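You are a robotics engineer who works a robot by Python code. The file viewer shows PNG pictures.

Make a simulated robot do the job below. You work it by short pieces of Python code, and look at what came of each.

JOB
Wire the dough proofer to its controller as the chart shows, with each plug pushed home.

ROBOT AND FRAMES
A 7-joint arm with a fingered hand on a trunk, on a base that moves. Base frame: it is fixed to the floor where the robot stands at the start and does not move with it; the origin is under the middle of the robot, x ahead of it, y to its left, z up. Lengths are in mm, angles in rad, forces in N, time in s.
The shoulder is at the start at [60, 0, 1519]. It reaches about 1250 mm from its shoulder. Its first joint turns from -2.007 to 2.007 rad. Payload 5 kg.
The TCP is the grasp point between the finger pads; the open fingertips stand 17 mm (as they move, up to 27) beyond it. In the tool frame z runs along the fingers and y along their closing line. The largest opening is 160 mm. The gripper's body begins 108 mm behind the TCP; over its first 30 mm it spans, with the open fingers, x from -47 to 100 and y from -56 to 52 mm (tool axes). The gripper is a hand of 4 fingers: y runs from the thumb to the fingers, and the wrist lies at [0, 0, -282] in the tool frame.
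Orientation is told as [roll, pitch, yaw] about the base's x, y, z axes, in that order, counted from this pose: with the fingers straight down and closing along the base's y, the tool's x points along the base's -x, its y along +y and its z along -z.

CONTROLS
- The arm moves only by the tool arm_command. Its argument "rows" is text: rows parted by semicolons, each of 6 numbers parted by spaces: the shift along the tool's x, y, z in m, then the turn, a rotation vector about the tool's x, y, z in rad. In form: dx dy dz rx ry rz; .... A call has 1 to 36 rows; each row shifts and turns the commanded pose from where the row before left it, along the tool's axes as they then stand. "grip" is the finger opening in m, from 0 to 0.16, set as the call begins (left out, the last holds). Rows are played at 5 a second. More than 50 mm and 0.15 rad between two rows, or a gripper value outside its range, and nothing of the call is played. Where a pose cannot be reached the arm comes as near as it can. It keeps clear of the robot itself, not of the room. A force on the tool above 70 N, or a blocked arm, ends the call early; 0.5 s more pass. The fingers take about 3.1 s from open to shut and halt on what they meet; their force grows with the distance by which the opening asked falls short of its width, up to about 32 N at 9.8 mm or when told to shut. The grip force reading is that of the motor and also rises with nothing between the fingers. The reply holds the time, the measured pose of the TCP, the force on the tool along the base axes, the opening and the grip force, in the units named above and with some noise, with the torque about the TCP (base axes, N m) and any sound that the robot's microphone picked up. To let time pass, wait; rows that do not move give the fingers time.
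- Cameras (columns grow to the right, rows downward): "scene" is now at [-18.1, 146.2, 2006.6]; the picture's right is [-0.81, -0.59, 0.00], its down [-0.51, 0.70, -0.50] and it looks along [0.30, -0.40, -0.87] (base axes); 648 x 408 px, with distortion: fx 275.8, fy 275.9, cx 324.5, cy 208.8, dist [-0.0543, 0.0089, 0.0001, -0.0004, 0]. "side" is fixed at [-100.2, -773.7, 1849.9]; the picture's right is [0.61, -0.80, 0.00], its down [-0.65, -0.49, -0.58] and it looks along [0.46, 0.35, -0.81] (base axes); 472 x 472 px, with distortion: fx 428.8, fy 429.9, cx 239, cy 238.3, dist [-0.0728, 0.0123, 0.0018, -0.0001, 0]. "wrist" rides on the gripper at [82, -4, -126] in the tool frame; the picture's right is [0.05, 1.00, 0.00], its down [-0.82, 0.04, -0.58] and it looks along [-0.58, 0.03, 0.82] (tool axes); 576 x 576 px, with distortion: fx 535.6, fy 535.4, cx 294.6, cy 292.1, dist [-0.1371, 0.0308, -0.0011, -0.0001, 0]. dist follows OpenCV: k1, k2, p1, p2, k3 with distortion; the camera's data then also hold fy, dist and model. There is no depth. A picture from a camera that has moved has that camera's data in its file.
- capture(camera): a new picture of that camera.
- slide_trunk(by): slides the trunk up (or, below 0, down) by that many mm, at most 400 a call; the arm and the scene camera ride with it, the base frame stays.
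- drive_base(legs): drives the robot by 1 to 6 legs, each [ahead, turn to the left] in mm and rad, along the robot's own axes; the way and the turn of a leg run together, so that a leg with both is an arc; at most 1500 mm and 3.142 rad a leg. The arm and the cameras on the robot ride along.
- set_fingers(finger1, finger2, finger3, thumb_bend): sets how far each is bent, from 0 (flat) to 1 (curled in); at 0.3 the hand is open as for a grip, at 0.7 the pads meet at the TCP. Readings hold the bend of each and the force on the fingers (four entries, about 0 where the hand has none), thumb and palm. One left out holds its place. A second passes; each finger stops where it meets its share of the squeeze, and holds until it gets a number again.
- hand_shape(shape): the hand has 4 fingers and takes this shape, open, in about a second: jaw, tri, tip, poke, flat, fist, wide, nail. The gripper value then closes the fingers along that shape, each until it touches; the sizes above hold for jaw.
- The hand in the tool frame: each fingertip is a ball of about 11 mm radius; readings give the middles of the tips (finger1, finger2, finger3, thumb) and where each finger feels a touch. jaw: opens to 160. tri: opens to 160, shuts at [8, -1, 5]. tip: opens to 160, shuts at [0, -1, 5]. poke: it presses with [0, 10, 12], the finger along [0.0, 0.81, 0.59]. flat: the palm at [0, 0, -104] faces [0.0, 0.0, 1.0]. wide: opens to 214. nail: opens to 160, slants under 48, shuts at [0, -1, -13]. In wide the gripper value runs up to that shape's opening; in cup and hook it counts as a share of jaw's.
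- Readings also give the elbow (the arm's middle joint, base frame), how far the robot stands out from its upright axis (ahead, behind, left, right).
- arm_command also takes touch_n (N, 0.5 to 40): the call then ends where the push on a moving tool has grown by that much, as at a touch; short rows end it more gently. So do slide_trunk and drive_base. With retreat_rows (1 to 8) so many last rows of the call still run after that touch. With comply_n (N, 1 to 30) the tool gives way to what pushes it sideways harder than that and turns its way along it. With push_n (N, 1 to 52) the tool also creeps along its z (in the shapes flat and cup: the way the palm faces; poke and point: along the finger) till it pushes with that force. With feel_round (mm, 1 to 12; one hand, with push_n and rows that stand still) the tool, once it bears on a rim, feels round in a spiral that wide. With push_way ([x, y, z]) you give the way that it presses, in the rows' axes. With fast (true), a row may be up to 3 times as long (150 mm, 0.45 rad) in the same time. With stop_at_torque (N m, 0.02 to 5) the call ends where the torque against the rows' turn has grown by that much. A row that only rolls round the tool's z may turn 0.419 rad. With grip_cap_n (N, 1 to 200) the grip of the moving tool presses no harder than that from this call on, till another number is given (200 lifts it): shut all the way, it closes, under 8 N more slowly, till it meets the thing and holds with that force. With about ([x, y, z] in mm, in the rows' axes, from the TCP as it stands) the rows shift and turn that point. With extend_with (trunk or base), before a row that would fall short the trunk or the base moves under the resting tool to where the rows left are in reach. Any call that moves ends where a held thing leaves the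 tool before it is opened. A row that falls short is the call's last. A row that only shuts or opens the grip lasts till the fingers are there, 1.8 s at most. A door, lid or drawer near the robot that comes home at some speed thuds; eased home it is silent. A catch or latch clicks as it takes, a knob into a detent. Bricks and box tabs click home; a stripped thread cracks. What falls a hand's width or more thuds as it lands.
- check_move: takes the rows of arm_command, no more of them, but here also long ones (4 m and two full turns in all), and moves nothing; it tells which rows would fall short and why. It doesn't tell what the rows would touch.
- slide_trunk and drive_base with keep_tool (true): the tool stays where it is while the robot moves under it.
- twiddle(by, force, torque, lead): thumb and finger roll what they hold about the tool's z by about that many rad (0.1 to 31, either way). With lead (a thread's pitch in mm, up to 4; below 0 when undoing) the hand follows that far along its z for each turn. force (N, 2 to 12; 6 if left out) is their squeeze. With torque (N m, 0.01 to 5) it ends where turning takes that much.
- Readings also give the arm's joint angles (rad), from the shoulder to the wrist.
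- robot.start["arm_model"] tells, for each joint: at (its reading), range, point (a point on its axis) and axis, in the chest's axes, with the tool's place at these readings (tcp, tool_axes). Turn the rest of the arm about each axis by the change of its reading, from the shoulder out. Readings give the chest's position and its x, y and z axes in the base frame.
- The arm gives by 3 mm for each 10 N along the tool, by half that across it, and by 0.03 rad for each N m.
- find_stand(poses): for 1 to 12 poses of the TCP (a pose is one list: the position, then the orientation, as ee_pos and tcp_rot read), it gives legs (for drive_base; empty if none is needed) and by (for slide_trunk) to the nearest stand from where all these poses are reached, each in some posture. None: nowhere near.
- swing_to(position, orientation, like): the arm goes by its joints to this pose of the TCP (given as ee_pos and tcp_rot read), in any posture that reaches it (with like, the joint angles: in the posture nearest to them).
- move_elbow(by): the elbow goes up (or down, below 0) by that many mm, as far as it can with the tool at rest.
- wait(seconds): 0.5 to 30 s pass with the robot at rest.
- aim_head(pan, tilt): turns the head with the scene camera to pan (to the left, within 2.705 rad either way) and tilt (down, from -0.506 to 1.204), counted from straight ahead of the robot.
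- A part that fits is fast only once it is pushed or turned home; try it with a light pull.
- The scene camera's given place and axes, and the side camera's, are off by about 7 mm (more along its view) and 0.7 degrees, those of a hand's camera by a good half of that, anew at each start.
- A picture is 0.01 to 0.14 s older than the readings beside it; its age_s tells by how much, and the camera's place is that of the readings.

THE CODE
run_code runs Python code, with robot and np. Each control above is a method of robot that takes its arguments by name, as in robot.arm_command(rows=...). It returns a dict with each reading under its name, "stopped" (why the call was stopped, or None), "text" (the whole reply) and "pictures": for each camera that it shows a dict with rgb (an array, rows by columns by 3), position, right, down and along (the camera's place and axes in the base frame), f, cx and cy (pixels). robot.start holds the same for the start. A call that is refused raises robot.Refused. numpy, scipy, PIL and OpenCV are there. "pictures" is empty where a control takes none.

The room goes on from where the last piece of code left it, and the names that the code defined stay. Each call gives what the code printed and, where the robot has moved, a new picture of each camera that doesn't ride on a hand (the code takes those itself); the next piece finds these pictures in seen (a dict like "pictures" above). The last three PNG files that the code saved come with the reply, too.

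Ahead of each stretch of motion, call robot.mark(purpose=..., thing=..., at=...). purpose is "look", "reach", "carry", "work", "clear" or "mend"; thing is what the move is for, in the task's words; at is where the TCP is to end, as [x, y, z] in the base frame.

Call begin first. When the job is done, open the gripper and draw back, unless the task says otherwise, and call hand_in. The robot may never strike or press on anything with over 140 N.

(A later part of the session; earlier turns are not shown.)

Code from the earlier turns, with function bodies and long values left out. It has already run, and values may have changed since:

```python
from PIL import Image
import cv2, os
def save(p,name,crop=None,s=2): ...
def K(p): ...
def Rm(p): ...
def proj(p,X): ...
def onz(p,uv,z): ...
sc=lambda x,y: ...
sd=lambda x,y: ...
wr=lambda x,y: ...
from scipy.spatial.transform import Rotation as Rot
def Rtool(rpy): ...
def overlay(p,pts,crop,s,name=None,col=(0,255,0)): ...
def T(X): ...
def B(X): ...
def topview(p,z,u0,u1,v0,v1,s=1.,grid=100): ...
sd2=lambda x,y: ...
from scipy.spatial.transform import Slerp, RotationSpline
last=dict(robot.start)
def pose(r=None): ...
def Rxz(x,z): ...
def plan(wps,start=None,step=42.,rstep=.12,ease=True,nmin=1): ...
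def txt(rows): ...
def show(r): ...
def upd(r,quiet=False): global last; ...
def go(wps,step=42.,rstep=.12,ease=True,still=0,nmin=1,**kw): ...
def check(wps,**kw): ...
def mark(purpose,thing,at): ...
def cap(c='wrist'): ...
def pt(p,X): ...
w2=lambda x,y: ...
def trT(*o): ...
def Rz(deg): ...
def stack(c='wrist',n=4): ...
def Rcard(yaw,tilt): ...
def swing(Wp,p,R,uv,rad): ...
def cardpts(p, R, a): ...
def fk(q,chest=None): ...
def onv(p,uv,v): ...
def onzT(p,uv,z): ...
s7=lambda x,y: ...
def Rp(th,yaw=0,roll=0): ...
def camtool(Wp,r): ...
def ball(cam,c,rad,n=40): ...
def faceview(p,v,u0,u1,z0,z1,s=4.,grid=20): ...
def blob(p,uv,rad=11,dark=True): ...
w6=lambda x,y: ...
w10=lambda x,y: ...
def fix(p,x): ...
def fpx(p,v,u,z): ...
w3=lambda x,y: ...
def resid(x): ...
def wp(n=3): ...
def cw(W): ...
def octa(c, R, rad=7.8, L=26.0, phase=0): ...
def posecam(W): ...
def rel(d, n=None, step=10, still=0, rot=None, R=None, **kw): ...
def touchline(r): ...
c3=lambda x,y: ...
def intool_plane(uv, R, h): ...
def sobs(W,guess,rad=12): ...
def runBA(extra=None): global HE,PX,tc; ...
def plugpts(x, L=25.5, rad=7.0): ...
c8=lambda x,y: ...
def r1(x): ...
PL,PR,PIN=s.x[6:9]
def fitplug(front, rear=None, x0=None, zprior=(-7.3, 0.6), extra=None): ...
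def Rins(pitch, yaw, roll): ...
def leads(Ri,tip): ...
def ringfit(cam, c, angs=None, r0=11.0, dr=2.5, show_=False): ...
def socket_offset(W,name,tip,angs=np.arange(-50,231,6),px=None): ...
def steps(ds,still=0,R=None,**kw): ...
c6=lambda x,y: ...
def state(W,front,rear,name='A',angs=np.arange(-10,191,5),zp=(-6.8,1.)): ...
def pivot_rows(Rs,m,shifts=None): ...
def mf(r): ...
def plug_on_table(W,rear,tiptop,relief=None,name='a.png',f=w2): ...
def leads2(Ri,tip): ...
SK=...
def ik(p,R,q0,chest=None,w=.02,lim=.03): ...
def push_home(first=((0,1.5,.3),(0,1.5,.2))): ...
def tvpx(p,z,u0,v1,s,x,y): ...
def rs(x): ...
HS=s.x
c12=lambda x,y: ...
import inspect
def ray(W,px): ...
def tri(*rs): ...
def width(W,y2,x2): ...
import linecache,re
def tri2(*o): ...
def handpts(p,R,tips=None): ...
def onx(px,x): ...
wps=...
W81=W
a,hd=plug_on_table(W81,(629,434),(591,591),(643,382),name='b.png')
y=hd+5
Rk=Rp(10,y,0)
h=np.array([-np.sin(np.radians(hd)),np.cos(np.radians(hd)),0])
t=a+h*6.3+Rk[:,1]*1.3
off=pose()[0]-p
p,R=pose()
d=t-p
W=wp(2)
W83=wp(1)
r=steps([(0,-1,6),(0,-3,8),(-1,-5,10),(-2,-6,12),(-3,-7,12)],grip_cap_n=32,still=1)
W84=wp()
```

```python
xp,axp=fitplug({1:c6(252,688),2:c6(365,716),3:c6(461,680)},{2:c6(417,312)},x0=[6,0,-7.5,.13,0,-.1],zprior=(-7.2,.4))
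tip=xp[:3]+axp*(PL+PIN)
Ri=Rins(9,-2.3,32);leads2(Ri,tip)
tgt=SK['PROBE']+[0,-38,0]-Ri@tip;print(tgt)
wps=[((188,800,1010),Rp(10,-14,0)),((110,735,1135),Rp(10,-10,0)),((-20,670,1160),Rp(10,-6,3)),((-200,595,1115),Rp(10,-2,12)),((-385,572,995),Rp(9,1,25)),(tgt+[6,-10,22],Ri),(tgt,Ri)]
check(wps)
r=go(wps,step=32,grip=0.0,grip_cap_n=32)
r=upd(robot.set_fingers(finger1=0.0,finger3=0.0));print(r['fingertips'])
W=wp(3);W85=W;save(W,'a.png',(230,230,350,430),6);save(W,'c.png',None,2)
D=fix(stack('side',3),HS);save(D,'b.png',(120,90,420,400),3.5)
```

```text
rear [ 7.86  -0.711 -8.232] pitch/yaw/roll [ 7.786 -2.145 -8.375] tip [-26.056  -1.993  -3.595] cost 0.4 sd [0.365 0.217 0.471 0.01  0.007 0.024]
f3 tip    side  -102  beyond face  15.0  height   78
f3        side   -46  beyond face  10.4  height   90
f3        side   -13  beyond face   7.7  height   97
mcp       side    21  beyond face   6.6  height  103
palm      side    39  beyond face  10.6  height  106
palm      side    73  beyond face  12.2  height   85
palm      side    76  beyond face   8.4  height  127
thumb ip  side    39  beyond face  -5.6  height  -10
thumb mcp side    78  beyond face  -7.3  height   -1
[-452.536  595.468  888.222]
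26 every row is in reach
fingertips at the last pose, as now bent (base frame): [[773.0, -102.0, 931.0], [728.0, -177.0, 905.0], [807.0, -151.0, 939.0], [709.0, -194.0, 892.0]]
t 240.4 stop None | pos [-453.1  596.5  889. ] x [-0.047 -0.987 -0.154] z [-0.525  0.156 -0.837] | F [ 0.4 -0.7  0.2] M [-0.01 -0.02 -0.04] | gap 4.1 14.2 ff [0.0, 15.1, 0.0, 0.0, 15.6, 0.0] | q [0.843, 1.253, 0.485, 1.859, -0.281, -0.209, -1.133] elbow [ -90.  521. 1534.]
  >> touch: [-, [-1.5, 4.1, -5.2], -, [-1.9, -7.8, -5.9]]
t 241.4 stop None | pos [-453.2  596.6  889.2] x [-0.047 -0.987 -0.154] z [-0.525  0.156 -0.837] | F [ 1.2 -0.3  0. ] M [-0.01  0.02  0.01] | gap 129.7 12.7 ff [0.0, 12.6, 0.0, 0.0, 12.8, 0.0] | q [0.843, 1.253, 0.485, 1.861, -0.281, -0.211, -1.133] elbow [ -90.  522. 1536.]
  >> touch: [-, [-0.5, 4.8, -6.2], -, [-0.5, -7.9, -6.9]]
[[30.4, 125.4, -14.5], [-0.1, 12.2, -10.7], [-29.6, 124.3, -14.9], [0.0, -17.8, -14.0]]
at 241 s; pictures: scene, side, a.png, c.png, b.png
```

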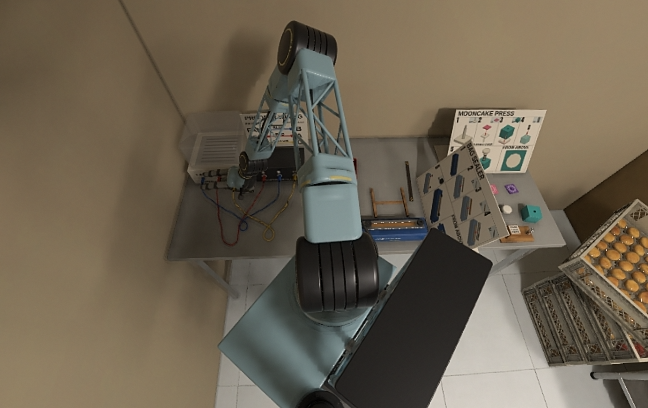

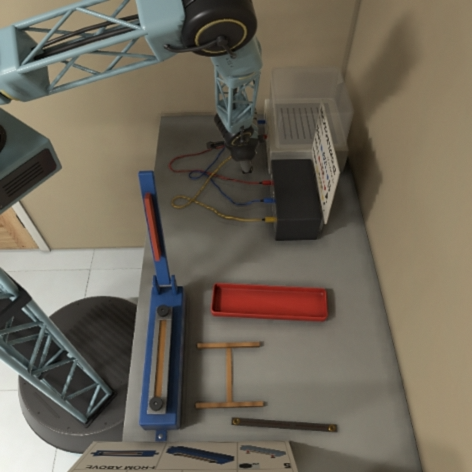

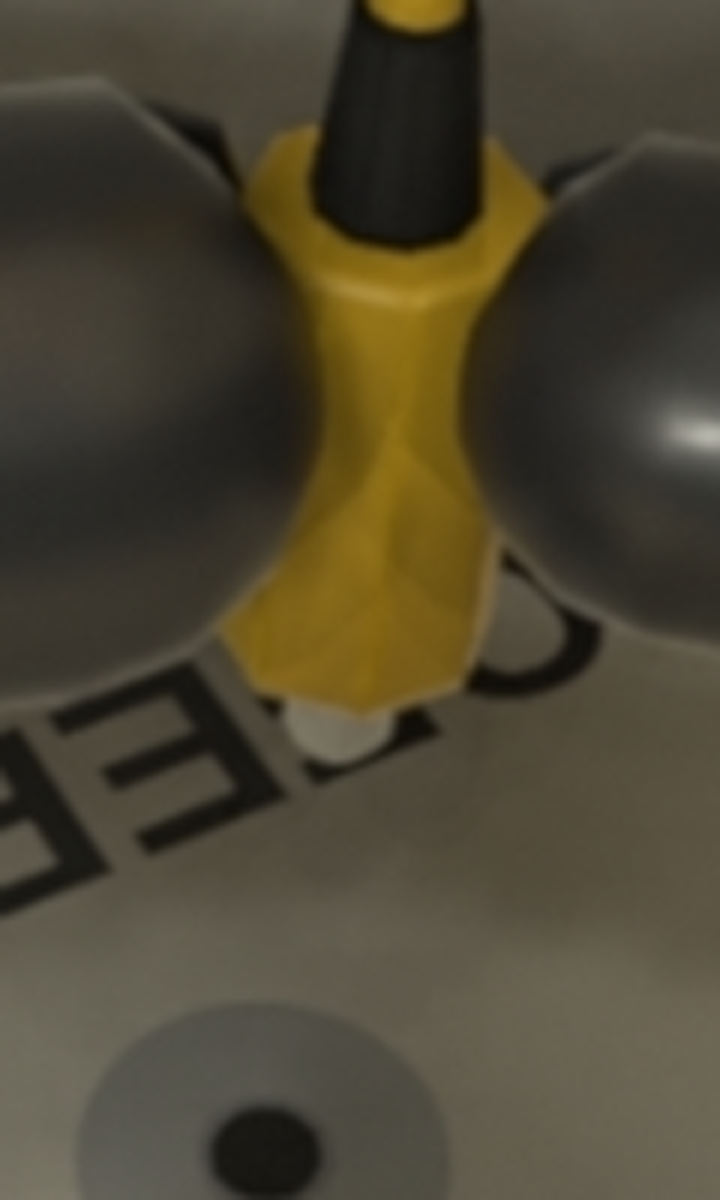

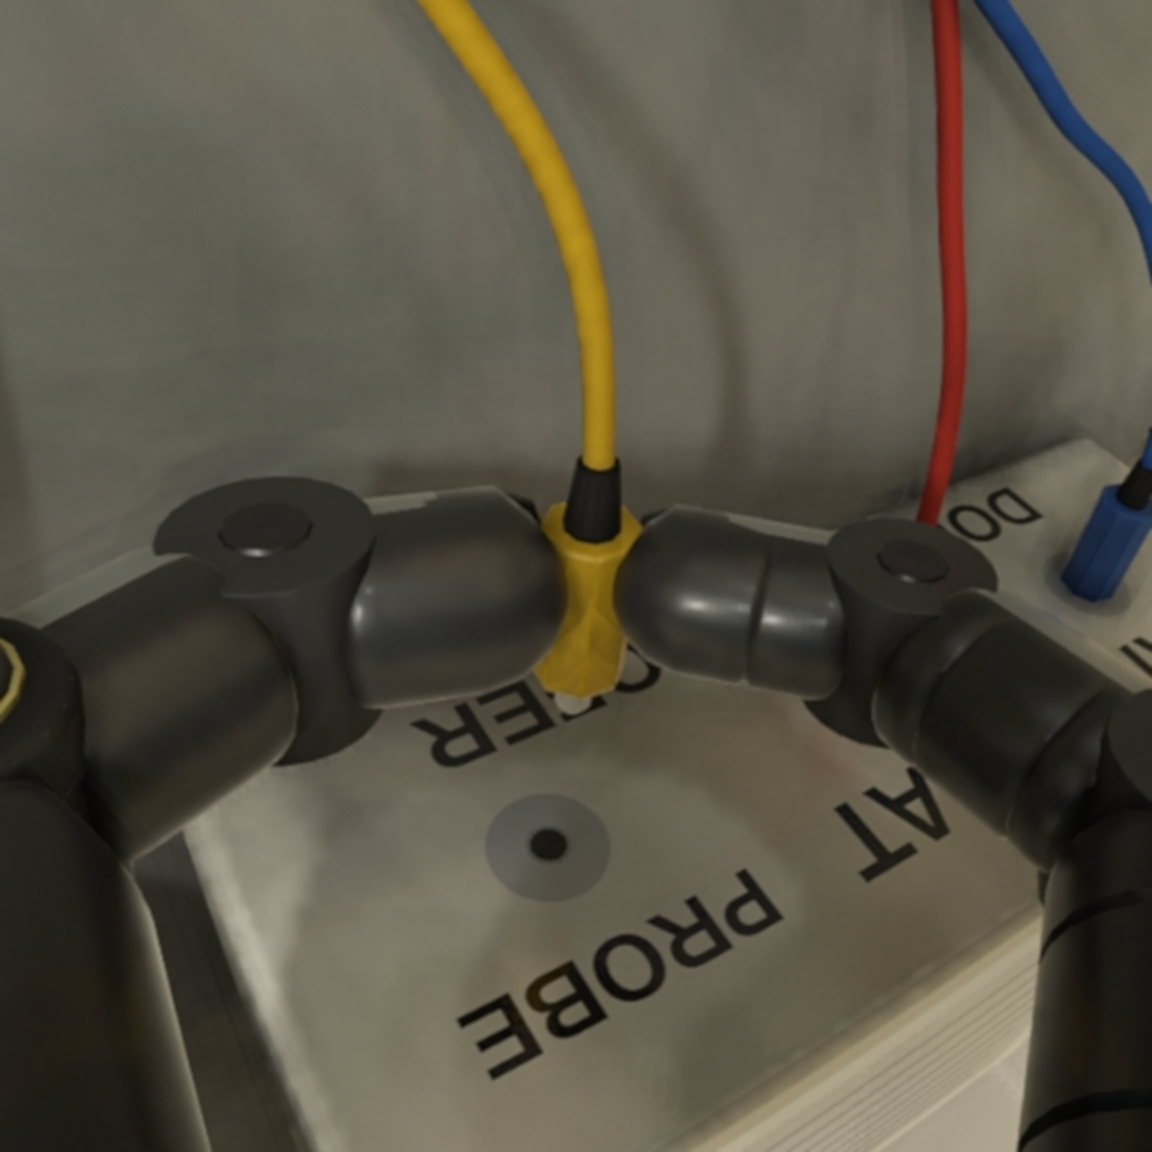

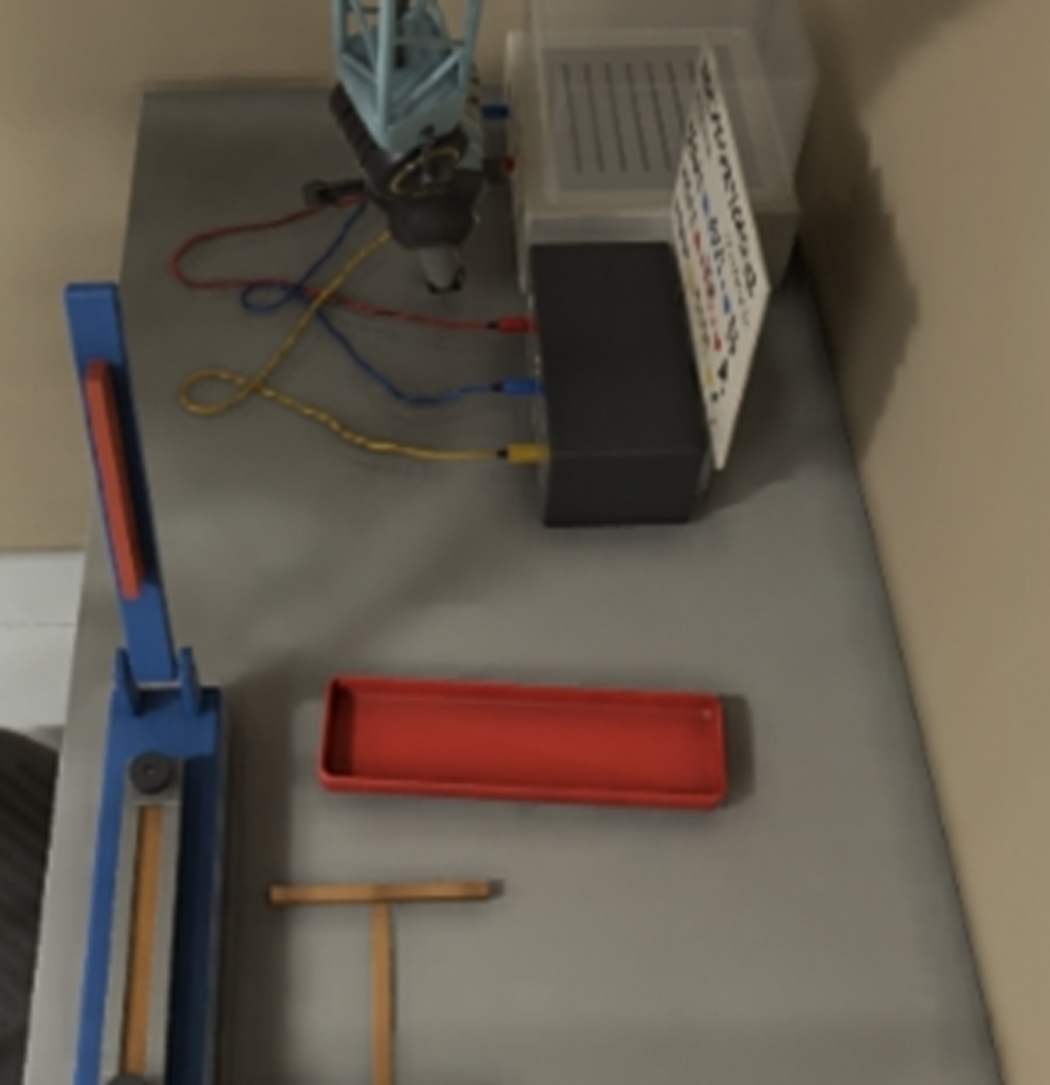

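```python
xp,axp=fitplug({1:c6(254,690),2:c6(366,717),3:c6(465,686)},{2:c6(416,304)},x0=xp,zprior=(-7.2,.4))
tip=xp[:3]+axp*(PL+PIN);print(np.degrees(posecam(W85)[1]@axp))
d=socket_offset(W85,'PROBE',tip,np.arange(0,360,6),px=w2(548,846))
for a_ in[(8.5,-3.8),(7.5,-4.2)]:
    Ri=Rins(*a_,32);print(a_,np.degrees(Ri@axp));leads2(Ri,tip)
C=cw(W85)
for q in[(700,1135),(1030,915),(790,1152),(1025,1000)]:print(q,onv(C,w2(*q),658.7),onzT(C,w2(*q),950))
```

```text
rear [ 8.011 -0.573 -8.062] pitch/yaw/roll [ 6.472 -1.87  -6.652] tip [-26.008  -1.691  -4.203] cost 0.8 sd [0.358 0.218 0.465 0.01  0.007 0.025]
[ 0.802 57.236  2.446]
socket [-446.856  658.836  895.883] ring 10.991 tip [-448.033  619.94   895.686] offset [ 1.177 38.896  0.197] (plane-based [ 1.227 38.76   0.265] )
(8.5, -3.8) [-0.588 57.227  2.735]
f3 tip    side  -102  beyond face  12.0  height   77
f3        side   -47  beyond face   8.8  height   89
f3        side   -13  beyond face   6.9  height   96
mcp       side    21  beyond face   6.7  height  103
palm      side    38  beyond face  11.1  height  105
palm      side    73  beyond face  13.7  height   84
palm      side    75  beyond face   9.8  height  127
thumb ip  side    39  beyond face  -4.3  height  -10
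thumb mcp side    79  beyond face  -5.0  height   -2
(7.5, -4.2) [-1.451 57.239  2.092]
f3 tip    side  -102  beyond face  11.3  height   77
f3        side   -47  beyond face   9.1  height   89
f3        side   -13  beyond face   7.8  height   96
mcp       side    21  beyond face   8.1  height  103
palm      side    38  beyond face  12.9  height  105
palm      side    72  beyond face  15.8  height   84
palm      side    75  beyond face  12.3  height  127
thumb ip  side    40  beyond face  -3.8  height  -10
thumb mcp side    79  beyond face  -3.8  height   -2
(700, 1135) [-441.504  658.7    950.199] [-441.907  659.898  950.   ]
(1030, 915) [-515.056  658.7    950.246] [-516.226  660.186  950.   ]
(790, 1152) [-451.715  658.7    959.269] [-485.265  742.912  950.   ]
(1025, 1000) [-502.003  658.7    961.206] [-582.699  772.838  950.   ]
at 241 s; pictures: none, as the robot has not moved
```

```python
Ri=Rins(8.5,-3.6,32)
p,R=posecam(W85);sock=p+R@tip+d
p0,R0=pose();tgt=sock+[0,-4,0]-Ri@tip+(p0-p)
mark('work','yellow plug into socket PROBE',sock+[0,PIN,0]-Ri@tip)
r=go([(tgt,Ri)],step=9,still=1)
W=wp(3);W86=W;save(W,'a.png',(230,230,350,430),6)
d=socket_offset(W86,'PROBE',tip,np.arange(-35,215,5))
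```

```text
t 244.8 stop stopped in row 15: the force on the tool passed its limit at 75 N (the readings are from after the stop); the commanded pose is now the measured one | pos [-455.3  561.   911.3] x [ 0.325 -0.877 -0.355] z [-0.638  0.073 -0.766] | F [3.7 1.5 8. ] M [ 0.93  0.42 -0.52] | gap 134.6 16.7 ff [1.2, 12.2, 6.7, 0.0, 12.2, 0.0] | q [0.183, 1.051, -0.051, 1.855, 0.761, 0.033, -0.485] elbow [-343.  383. 1626.]
  >> touch: [[29.8, 127.9, -10.9], [-0.5, 4.7, -5.0], [-31.0, 129.1, -13.0], [-2.0, -8.2, -6.1]]
socket [-455.45   642.432  907.313] ring 12.259 tip [-433.821  564.235  915.09 ] offset [-21.629  78.198  -7.777] (plane-based [-14.684  94.465 -22.655] )
at 245 s; hardest force stop 75 N; pictures: scene, side, a.png
```

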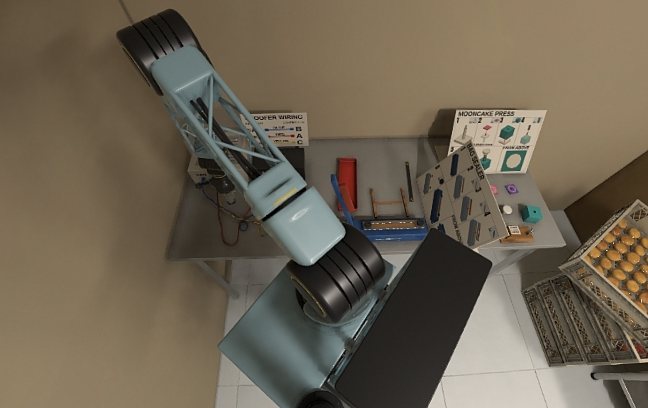

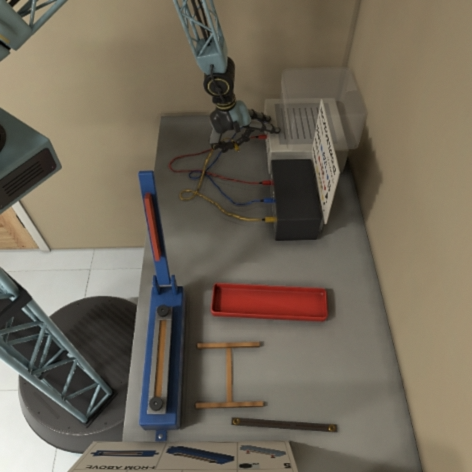

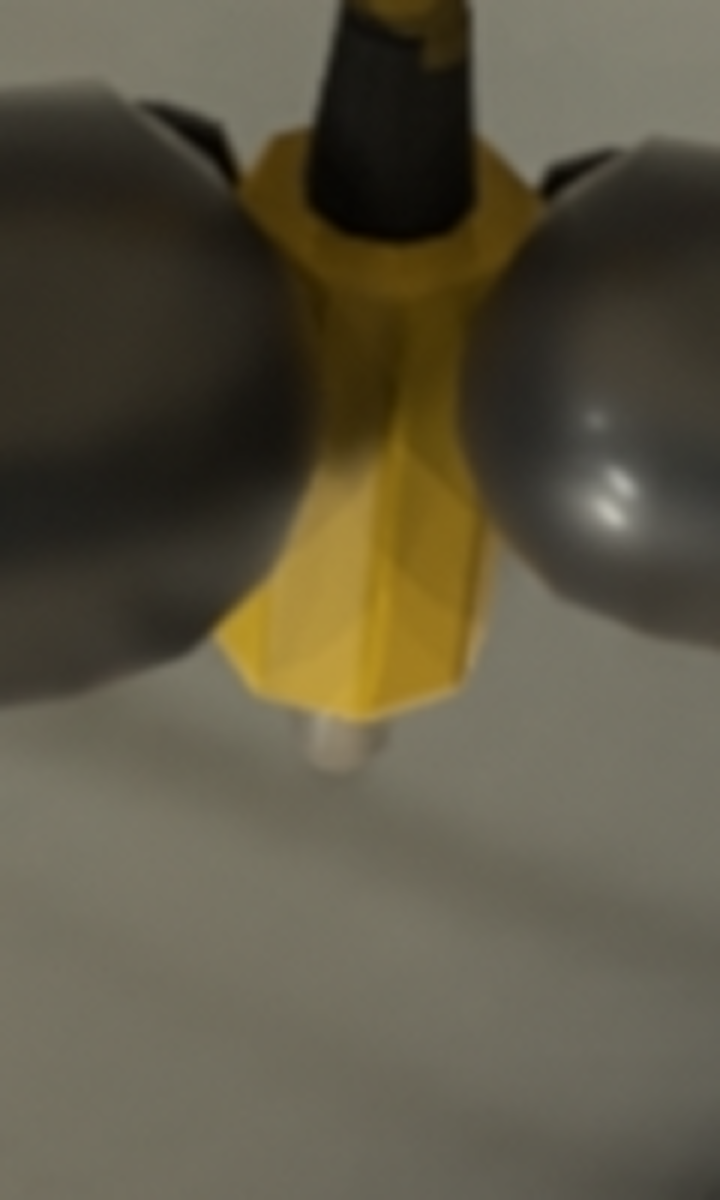

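```python
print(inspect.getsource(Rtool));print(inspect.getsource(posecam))
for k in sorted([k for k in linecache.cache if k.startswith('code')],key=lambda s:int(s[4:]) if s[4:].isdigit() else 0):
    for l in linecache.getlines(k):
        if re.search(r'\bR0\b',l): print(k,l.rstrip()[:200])
print(last['text'])
D=fix(stack('side',6),HS);save(D,'a.png',(170,50,390,250),5)
S=stack('scene',6);save(S,'b.png',(165,90,325,250),6)
W=wp(3);W87=W;save(W,'c.png',None,2)
```

```text
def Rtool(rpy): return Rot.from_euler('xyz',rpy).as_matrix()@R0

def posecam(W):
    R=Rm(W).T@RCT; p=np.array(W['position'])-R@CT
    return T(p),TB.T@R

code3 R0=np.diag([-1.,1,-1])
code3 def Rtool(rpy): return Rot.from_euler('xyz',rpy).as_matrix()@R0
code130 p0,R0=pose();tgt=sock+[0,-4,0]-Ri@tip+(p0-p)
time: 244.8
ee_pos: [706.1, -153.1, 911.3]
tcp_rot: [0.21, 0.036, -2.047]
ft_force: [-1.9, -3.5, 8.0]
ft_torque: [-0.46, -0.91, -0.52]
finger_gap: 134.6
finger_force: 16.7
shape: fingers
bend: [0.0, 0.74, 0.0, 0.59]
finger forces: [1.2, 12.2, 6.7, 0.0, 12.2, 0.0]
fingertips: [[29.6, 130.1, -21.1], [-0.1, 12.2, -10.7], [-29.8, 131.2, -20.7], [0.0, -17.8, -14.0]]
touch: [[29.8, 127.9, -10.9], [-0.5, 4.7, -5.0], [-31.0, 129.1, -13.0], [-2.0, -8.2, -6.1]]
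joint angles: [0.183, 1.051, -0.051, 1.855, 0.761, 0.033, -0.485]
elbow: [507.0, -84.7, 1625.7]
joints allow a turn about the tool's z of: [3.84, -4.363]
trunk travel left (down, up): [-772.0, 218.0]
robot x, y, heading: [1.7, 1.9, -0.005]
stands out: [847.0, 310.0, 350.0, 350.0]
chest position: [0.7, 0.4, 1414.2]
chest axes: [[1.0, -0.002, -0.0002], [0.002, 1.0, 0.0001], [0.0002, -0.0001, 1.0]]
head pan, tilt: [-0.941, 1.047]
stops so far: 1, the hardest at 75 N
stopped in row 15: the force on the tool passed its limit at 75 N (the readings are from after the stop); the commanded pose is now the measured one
at 245 s; pictures: a.png, b.png, c.png
```

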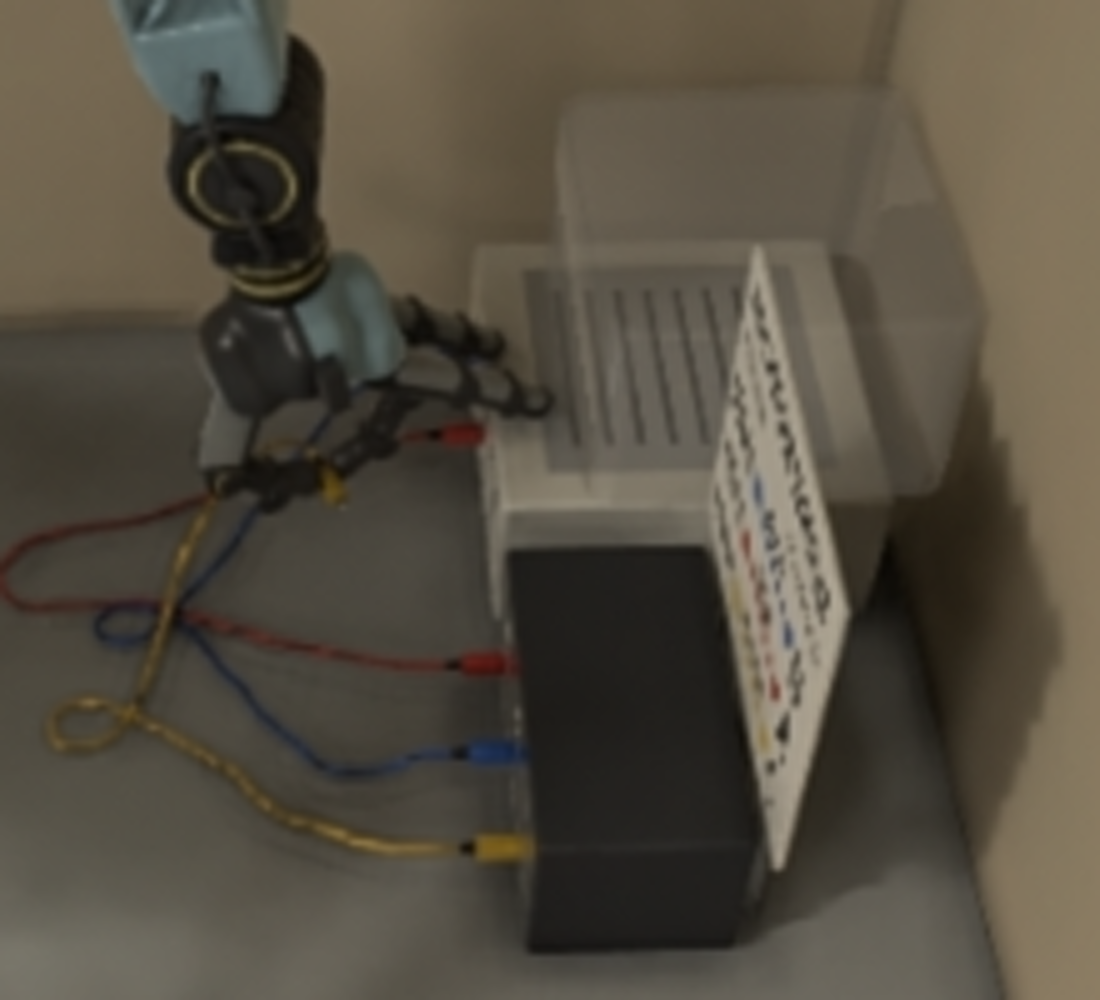

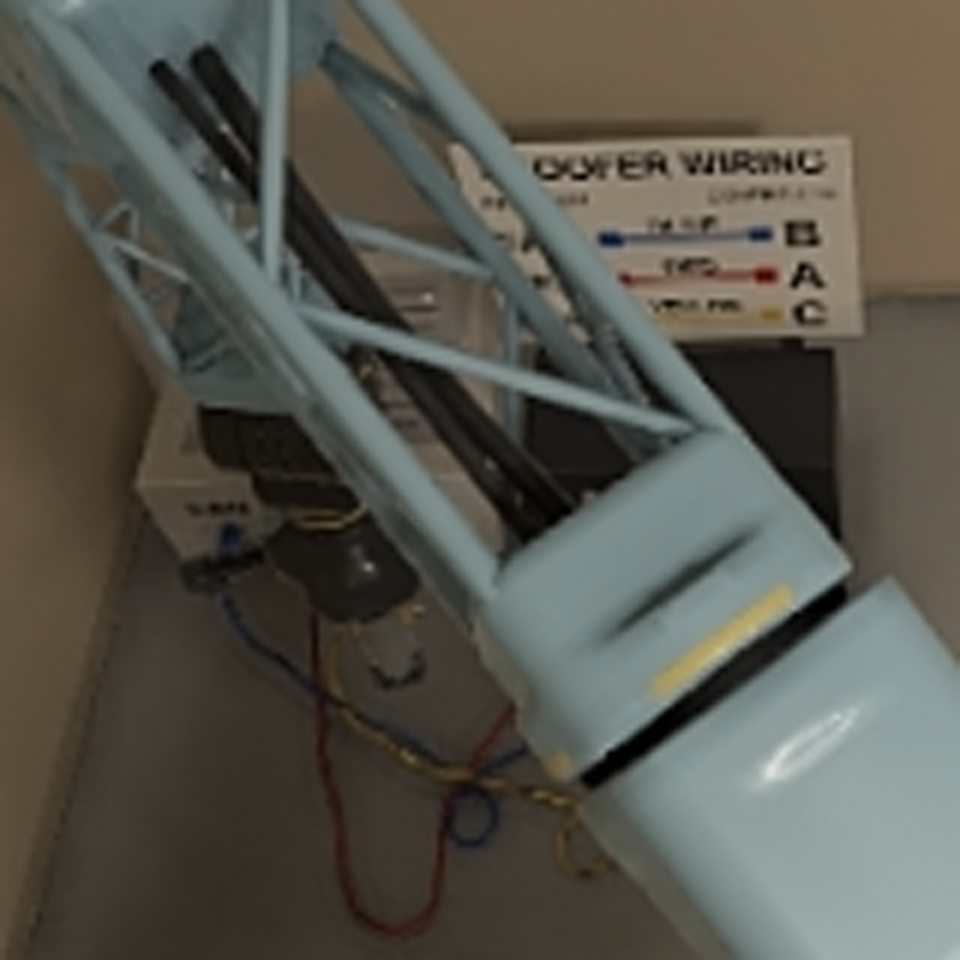

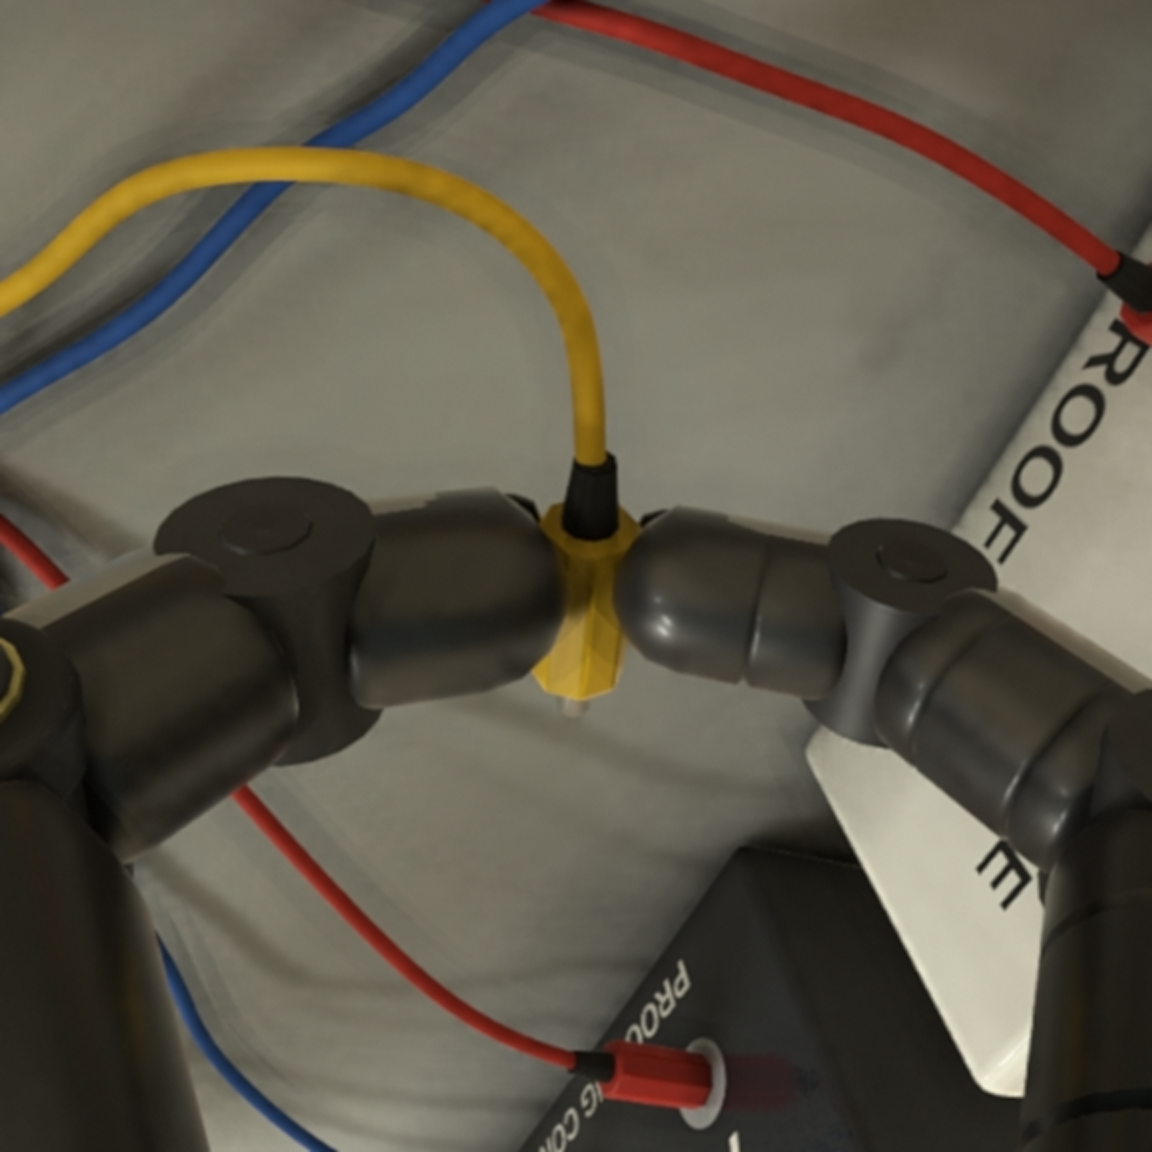

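```python
R0=np.diag([-1.,1,-1])
show(last);print(pose()[0],posecam(W87)[0]);print(pose()[1],posecam(W87)[1])
p,R=pose();print([ (p+R@np.array(t)).round(0).tolist() for t in last['fingertips']])
D0=robot.start['pictures']['side']
def enh(im,crop,s,g=2.2):
    x0,y0,x1,y1=crop;a=np.asarray(im)[y0:y1,x0:x1].astype(float);a=cv2.resize(a,None,fx=s,fy=s,interpolation=cv2.INTER_CUBIC)
    return np.clip((a-a.mean())*g+128,0,255).astype(np.uint8)
D=fix(stack('side',10),HS);Dl=D
cr=(255,55,375,185)
Image.fromarray(np.hstack([enh(D0['rgb'],cr,7),enh(D['rgb'],cr,7)])).save('a.png')
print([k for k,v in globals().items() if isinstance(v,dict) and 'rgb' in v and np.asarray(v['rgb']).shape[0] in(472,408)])
```

```text
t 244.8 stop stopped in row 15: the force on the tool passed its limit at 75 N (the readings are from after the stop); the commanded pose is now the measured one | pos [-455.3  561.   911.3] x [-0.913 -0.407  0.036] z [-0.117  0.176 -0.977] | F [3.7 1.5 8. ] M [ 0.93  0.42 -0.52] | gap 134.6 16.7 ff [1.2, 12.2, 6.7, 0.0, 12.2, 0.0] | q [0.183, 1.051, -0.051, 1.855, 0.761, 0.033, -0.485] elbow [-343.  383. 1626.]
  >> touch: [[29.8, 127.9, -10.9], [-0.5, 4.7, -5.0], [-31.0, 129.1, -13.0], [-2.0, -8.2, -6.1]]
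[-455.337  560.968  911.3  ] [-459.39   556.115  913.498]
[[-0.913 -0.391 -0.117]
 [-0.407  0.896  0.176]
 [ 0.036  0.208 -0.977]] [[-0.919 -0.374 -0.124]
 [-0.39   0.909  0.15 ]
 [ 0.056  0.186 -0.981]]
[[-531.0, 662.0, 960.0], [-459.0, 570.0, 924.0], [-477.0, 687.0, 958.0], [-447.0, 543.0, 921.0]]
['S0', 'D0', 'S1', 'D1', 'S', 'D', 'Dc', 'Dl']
at 245 s; pictures: a.png
```

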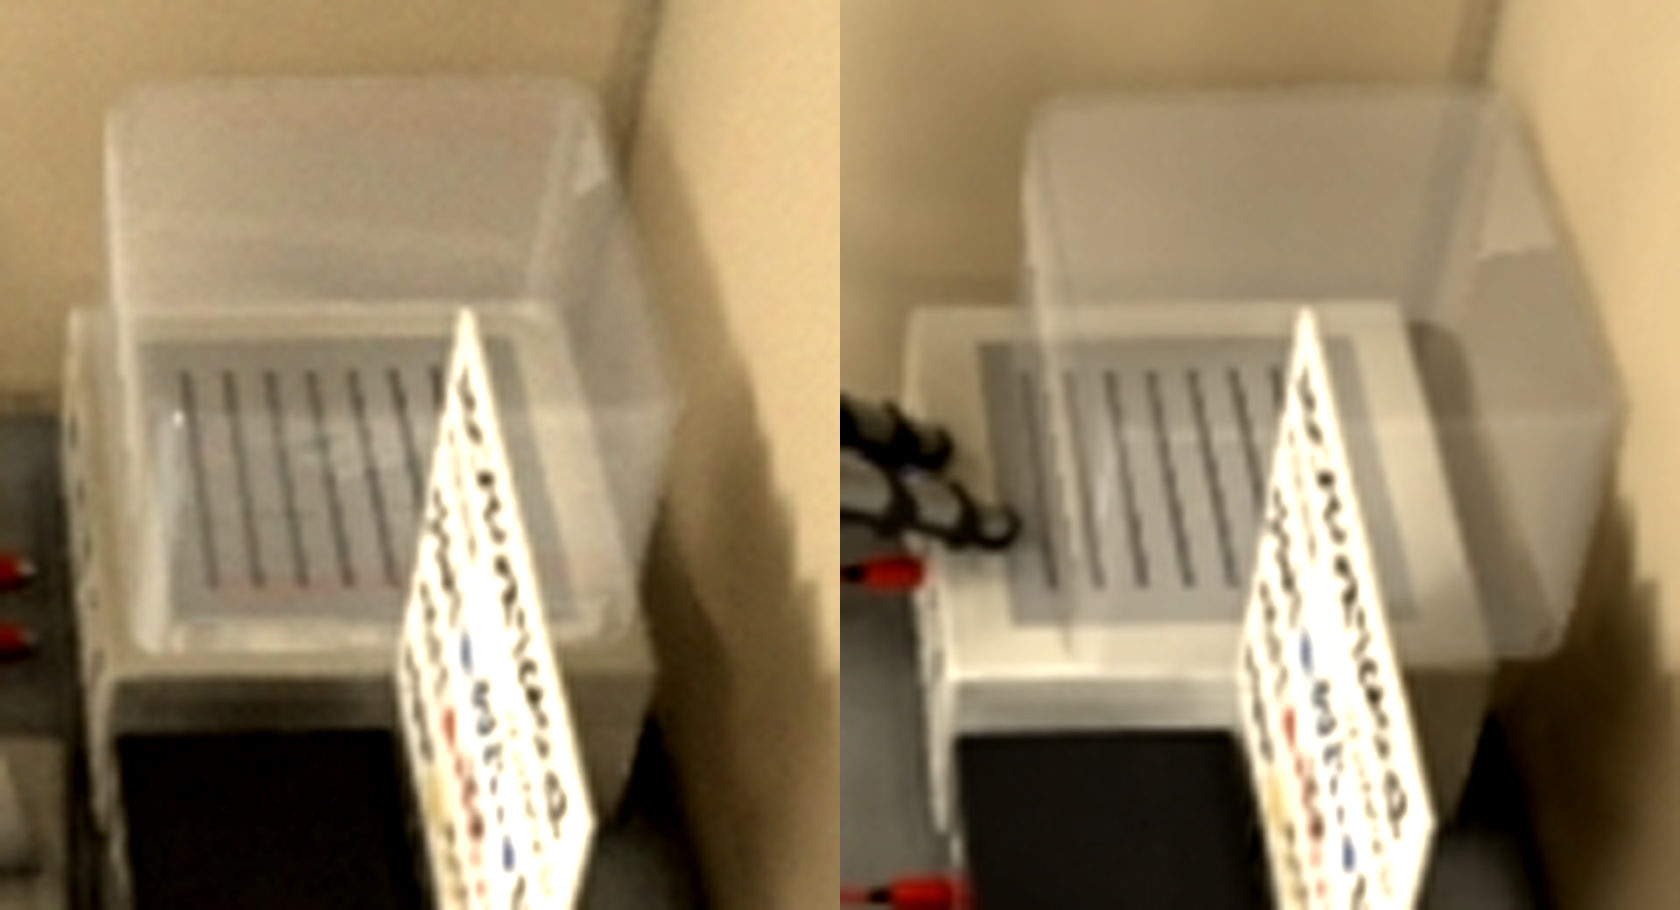

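```python
r=robot.capture(camera='wrist');print({k:r[k] for k in r if k not in('pictures','text')})
D0f=fix(D0,HS)
e=lambda x,y,o=0:(cr[0]+(x-o+.5)/7-.5,cr[1]+(y+.5)/7-.5)
print('before: bottom front-right',onzT(D0f,e(137,648),950),'bottom rear-right',onzT(D0f,e(625,637),950),'top front-left',onzT(D0f,e(112,95),1100),'top rear-left',onzT(D0f,e(590,80),1100),'top rear-right',onzT(D0f,e(680,405),1100))
print('after: bottom front-right',onzT(D,e(1066,655,840),950),'bottom rear-right',onzT(D,e(1555,652,840),950),'top front-left',onzT(D,e(1033,108,840),1100),'top rear-left',onzT(D,e(1522,93,840),1100),'top rear-right',onzT(D,e(1624,415,840),1100))
print('base corners',onzT(D,e(948,678,840),950),onzT(D,e(1495,662,840),950),onzT(D,e(912,308,840),950),onzT(D,e(1400,302,840),950))
```

```text
{'stopped': None, 'taken': ''}
before: bottom front-right [-407.656  669.66   950.   ] bottom rear-right [-411.453  883.959  950.   ] top front-left [-593.049  662.786 1100.   ] top rear-left [-603.093  872.914 1100.   ] top rear-right [-380.362  871.23  1100.   ]
after: bottom front-right [-402.568  707.931  950.   ] bottom rear-right [-401.578  922.001  950.   ] top front-left [-582.788  697.029 1100.   ] top rear-left [-593.29   911.815 1100.   ] top rear-right [-374.133  911.331 1100.   ]
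base corners [-389.219  655.832  950.   ] [-395.57   894.427  950.   ] [-646.091  655.668  950.   ] [-648.104  893.06   950.   ]
at 245 s; pictures: none, as the robot has not moved
```

```python
mark('mend','yellow plug, back to the front of socket PROBE',(-453,600,889))
r=steps([(0,-2,6),(0,-3,8),(0,-3,6)],R=posecam(W87)[1],touch_n=15);print(r['fingertips'])
W=wp(2);W88=W;print(posecam(W)[0],pose()[0]);print(np.degrees(Rot.from_matrix(posecam(W)[1].T@pose()[1]).as_rotvec()))
save(W,'a.png',(230,230,350,430),6)
```

```text
t 246.5 stop None | pos [-455.9  547.6  928.8] x [-0.921 -0.384  0.06 ] z [-0.112  0.113 -0.987] | F [ 0.5 -1.1  1.7] M [ 0.32  0.05 -0.04] | gap 131.7 13.3 ff [0.1, 12.2, 2.5, 0.0, 12.1, 0.0] | q [0.148, 1.025, -0.101, 1.855, 0.764, 0.143, -0.438] elbow [-349.  369. 1638.]
  >> touch: [-, [-0.7, 4.7, -4.5], [-30.9, 122.9, -5.7], [-2.2, -7.9, -5.6]]
[[29.8, 126.3, -17.1], [-0.1, 12.2, -10.7], [-29.9, 123.8, -14.2], [0.0, -17.8, -14.0]]
[-456.533  547.321  926.905] [-455.924  547.6    928.8  ]
[ 0.084 -0.203  0.042]
at 246 s; pictures: scene, side, a.png
```

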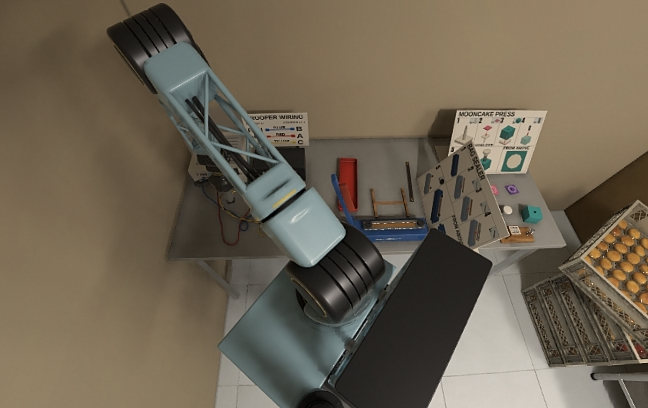

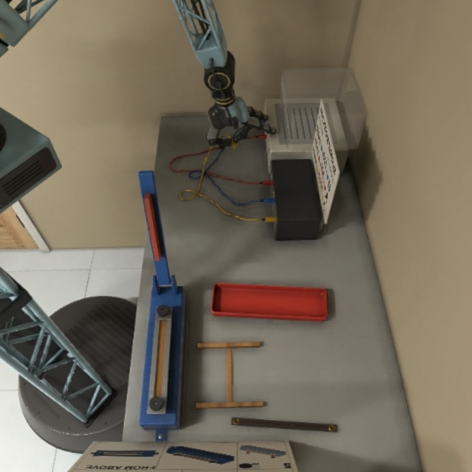

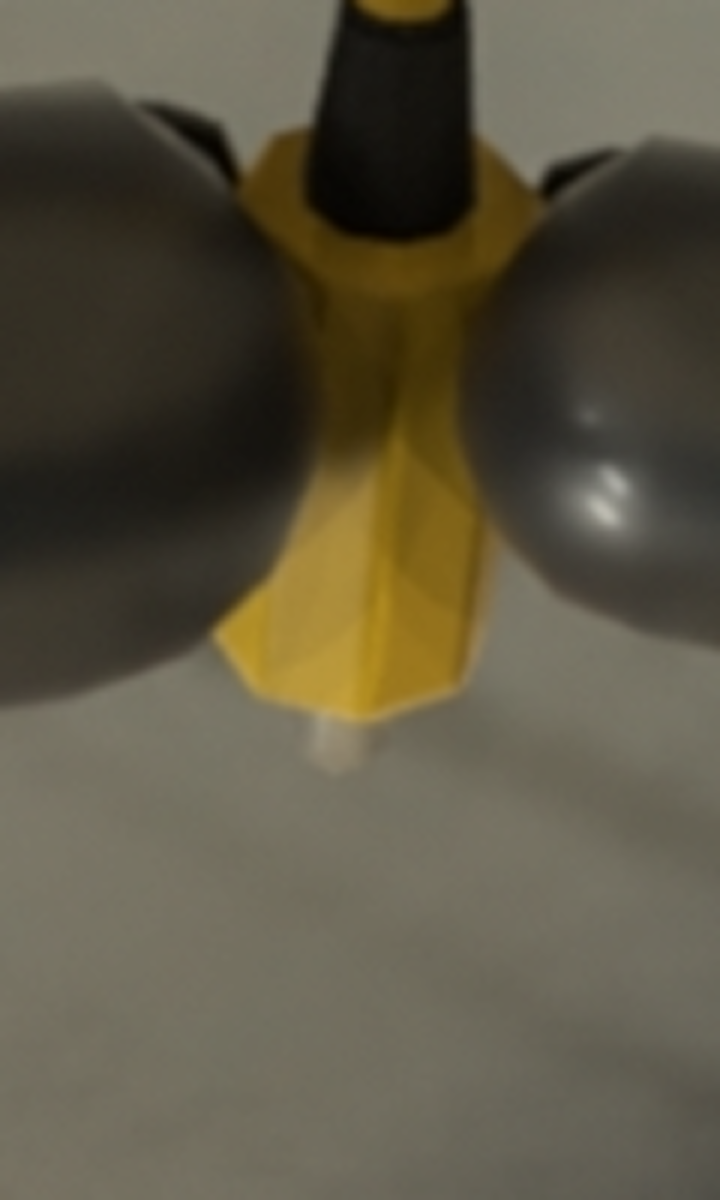

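```python
def Rtool(rpy): return Rot.from_euler('xyz',rpy).as_matrix()@np.diag([-1.,1,-1])
xp,axp=fitplug({0:c6(214,634),1:c6(251,691),2:c6(364,722),3:c6(463,688)},{2:c6(408,298)},x0=xp,zprior=(-7.2,.4))
tip=xp[:3]+axp*(PL+PIN)
Ri=Rins(np.degrees(xp[3]),np.degrees(xp[4]),32)
tgt=SK['PROBE']+[0,-22,0]-Ri@tip
p,R=pose();sl=Slerp([0,1],Rot.from_matrix([R,Ri]))
wps=[(p+[0,-4,22],R),((-455,556,948),sl(.4).as_matrix()),((-454,580,918),sl(.85).as_matrix()),(tgt+[0,-14,5],Ri),(tgt,Ri)]
rows,PP,RR=plan(wps,None,20,.1)
for q_,m_ in zip(PP,RR): print(q_.round(0),[(q_+m_@np.array(t_)).round(0).tolist() for t_ in[(30,125,-15),(-30,125,-15),(0,-72,-45)]])
check(wps)
```

```text
rear [ 7.621 -0.982 -7.328] pitch/yaw/roll [ 4.508 -0.701 -6.206] tip [-26.526  -1.401  -4.636] cost 19.4 sd [0.34  0.183 0.441 0.01  0.007 0.017]
[-456.  546.  937.] [[-528.0, 647.0, 972.0], [-473.0, 670.0, 968.0], [-424.0, 475.0, 971.0]]
[-456.  544.  950.] [[-528.0, 645.0, 985.0], [-473.0, 668.0, 982.0], [-424.0, 473.0, 984.0]]
[-456.  544.  951.] [[-535.0, 639.0, 990.0], [-482.0, 666.0, 986.0], [-418.0, 475.0, 982.0]]
[-456.  546.  950.] [[-542.0, 632.0, 993.0], [-491.0, 664.0, 989.0], [-411.0, 479.0, 979.0]]
[-456.  549.  950.] [[-548.0, 626.0, 997.0], [-500.0, 662.0, 993.0], [-405.0, 485.0, 976.0]]
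[-455.  552.  949.] [[-553.0, 620.0, 1000.0], [-508.0, 660.0, 996.0], [-399.0, 492.0, 972.0]]
[-455.  555.  948.] [[-557.0, 613.0, 1003.0], [-516.0, 657.0, 999.0], [-394.0, 500.0, 969.0]]
[-455.  558.  947.] [[-560.0, 606.0, 1006.0], [-523.0, 653.0, 1002.0], [-389.0, 508.0, 965.0]]
[-455.  561.  944.] [[-562.0, 598.0, 1006.0], [-530.0, 648.0, 1003.0], [-384.0, 517.0, 959.0]]
[-455.  565.  940.] [[-563.0, 590.0, 1005.0], [-536.0, 644.0, 1003.0], [-380.0, 526.0, 952.0]]
[-455.  569.  934.] [[-564.0, 583.0, 1002.0], [-540.0, 639.0, 1001.0], [-377.0, 536.0, 944.0]]
[-454.  573.  928.] [[-563.0, 577.0, 998.0], [-544.0, 634.0, 998.0], [-374.0, 547.0, 935.0]]
[-454.  578.  920.] [[-561.0, 571.0, 993.0], [-547.0, 629.0, 994.0], [-371.0, 559.0, 925.0]]
[-453.  584.  910.] [[-557.0, 566.0, 985.0], [-549.0, 625.0, 988.0], [-369.0, 572.0, 913.0]]
[-452.  593.  897.] [[-553.0, 564.0, 973.0], [-549.0, 624.0, 977.0], [-367.0, 588.0, 897.0]]
[-452.  604.  891.] [[-551.0, 571.0, 968.0], [-549.0, 631.0, 972.0], [-367.0, 601.0, 891.0]]
[-452.  611.  889.] [[-551.0, 578.0, 966.0], [-549.0, 638.0, 970.0], [-367.0, 608.0, 889.0]]
14 every row is in reach
fingertips at the last pose, as now bent (base frame): [[793.0, -106.0, 967.0], [738.0, -189.0, 903.0], [829.0, -154.0, 967.0], [718.0, -206.0, 890.0]]
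at 246 s; pictures: scene, side
```

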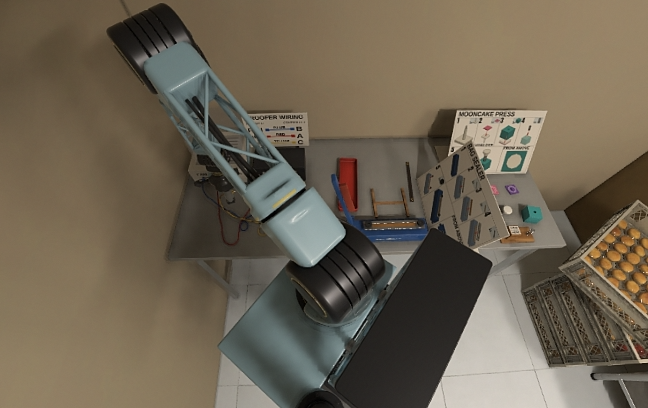

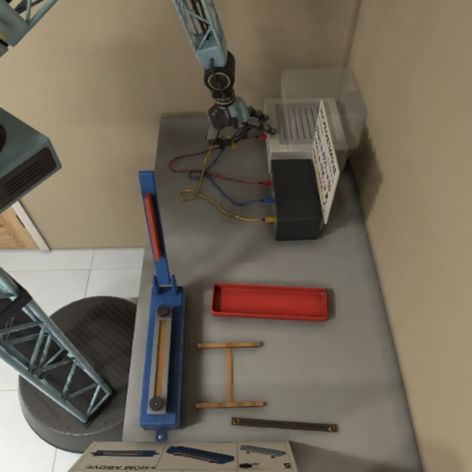

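```python
r=go(wps,step=20,rstep=.1,still=1);print(r['fingertips'])
W=wp(3);W89=W;save(W,'a.png',(230,230,350,430),6);save(W,'b.png',None,2)
```

```text
t 250.3 stop None | pos [-453.9  611.4  888. ] x [-0.029 -0.998 -0.055] z [-0.528  0.062 -0.847] | F [ 0.5 -0.4 -0.8] M [-0.02 -0.04  0.01] | gap 131.4 12.0 ff [0.1, 11.8, 0.0, 0.0, 12.3, 0.0] | q [0.922, 1.299, 0.565, 1.768, -0.208, -0.019, -1.243] elbow [ -62.  529. 1514.]
  >> touch: [-, [-1.6, 4.2, -4.4], -, [-2.2, -7.7, -6.1]]
[[29.8, 126.3, -17.1], [-0.1, 12.2, -10.7], [-30.4, 122.9, -13.3], [0.7, -16.4, -13.7]]
at 250 s; pictures: scene, side, a.png, b.png
```

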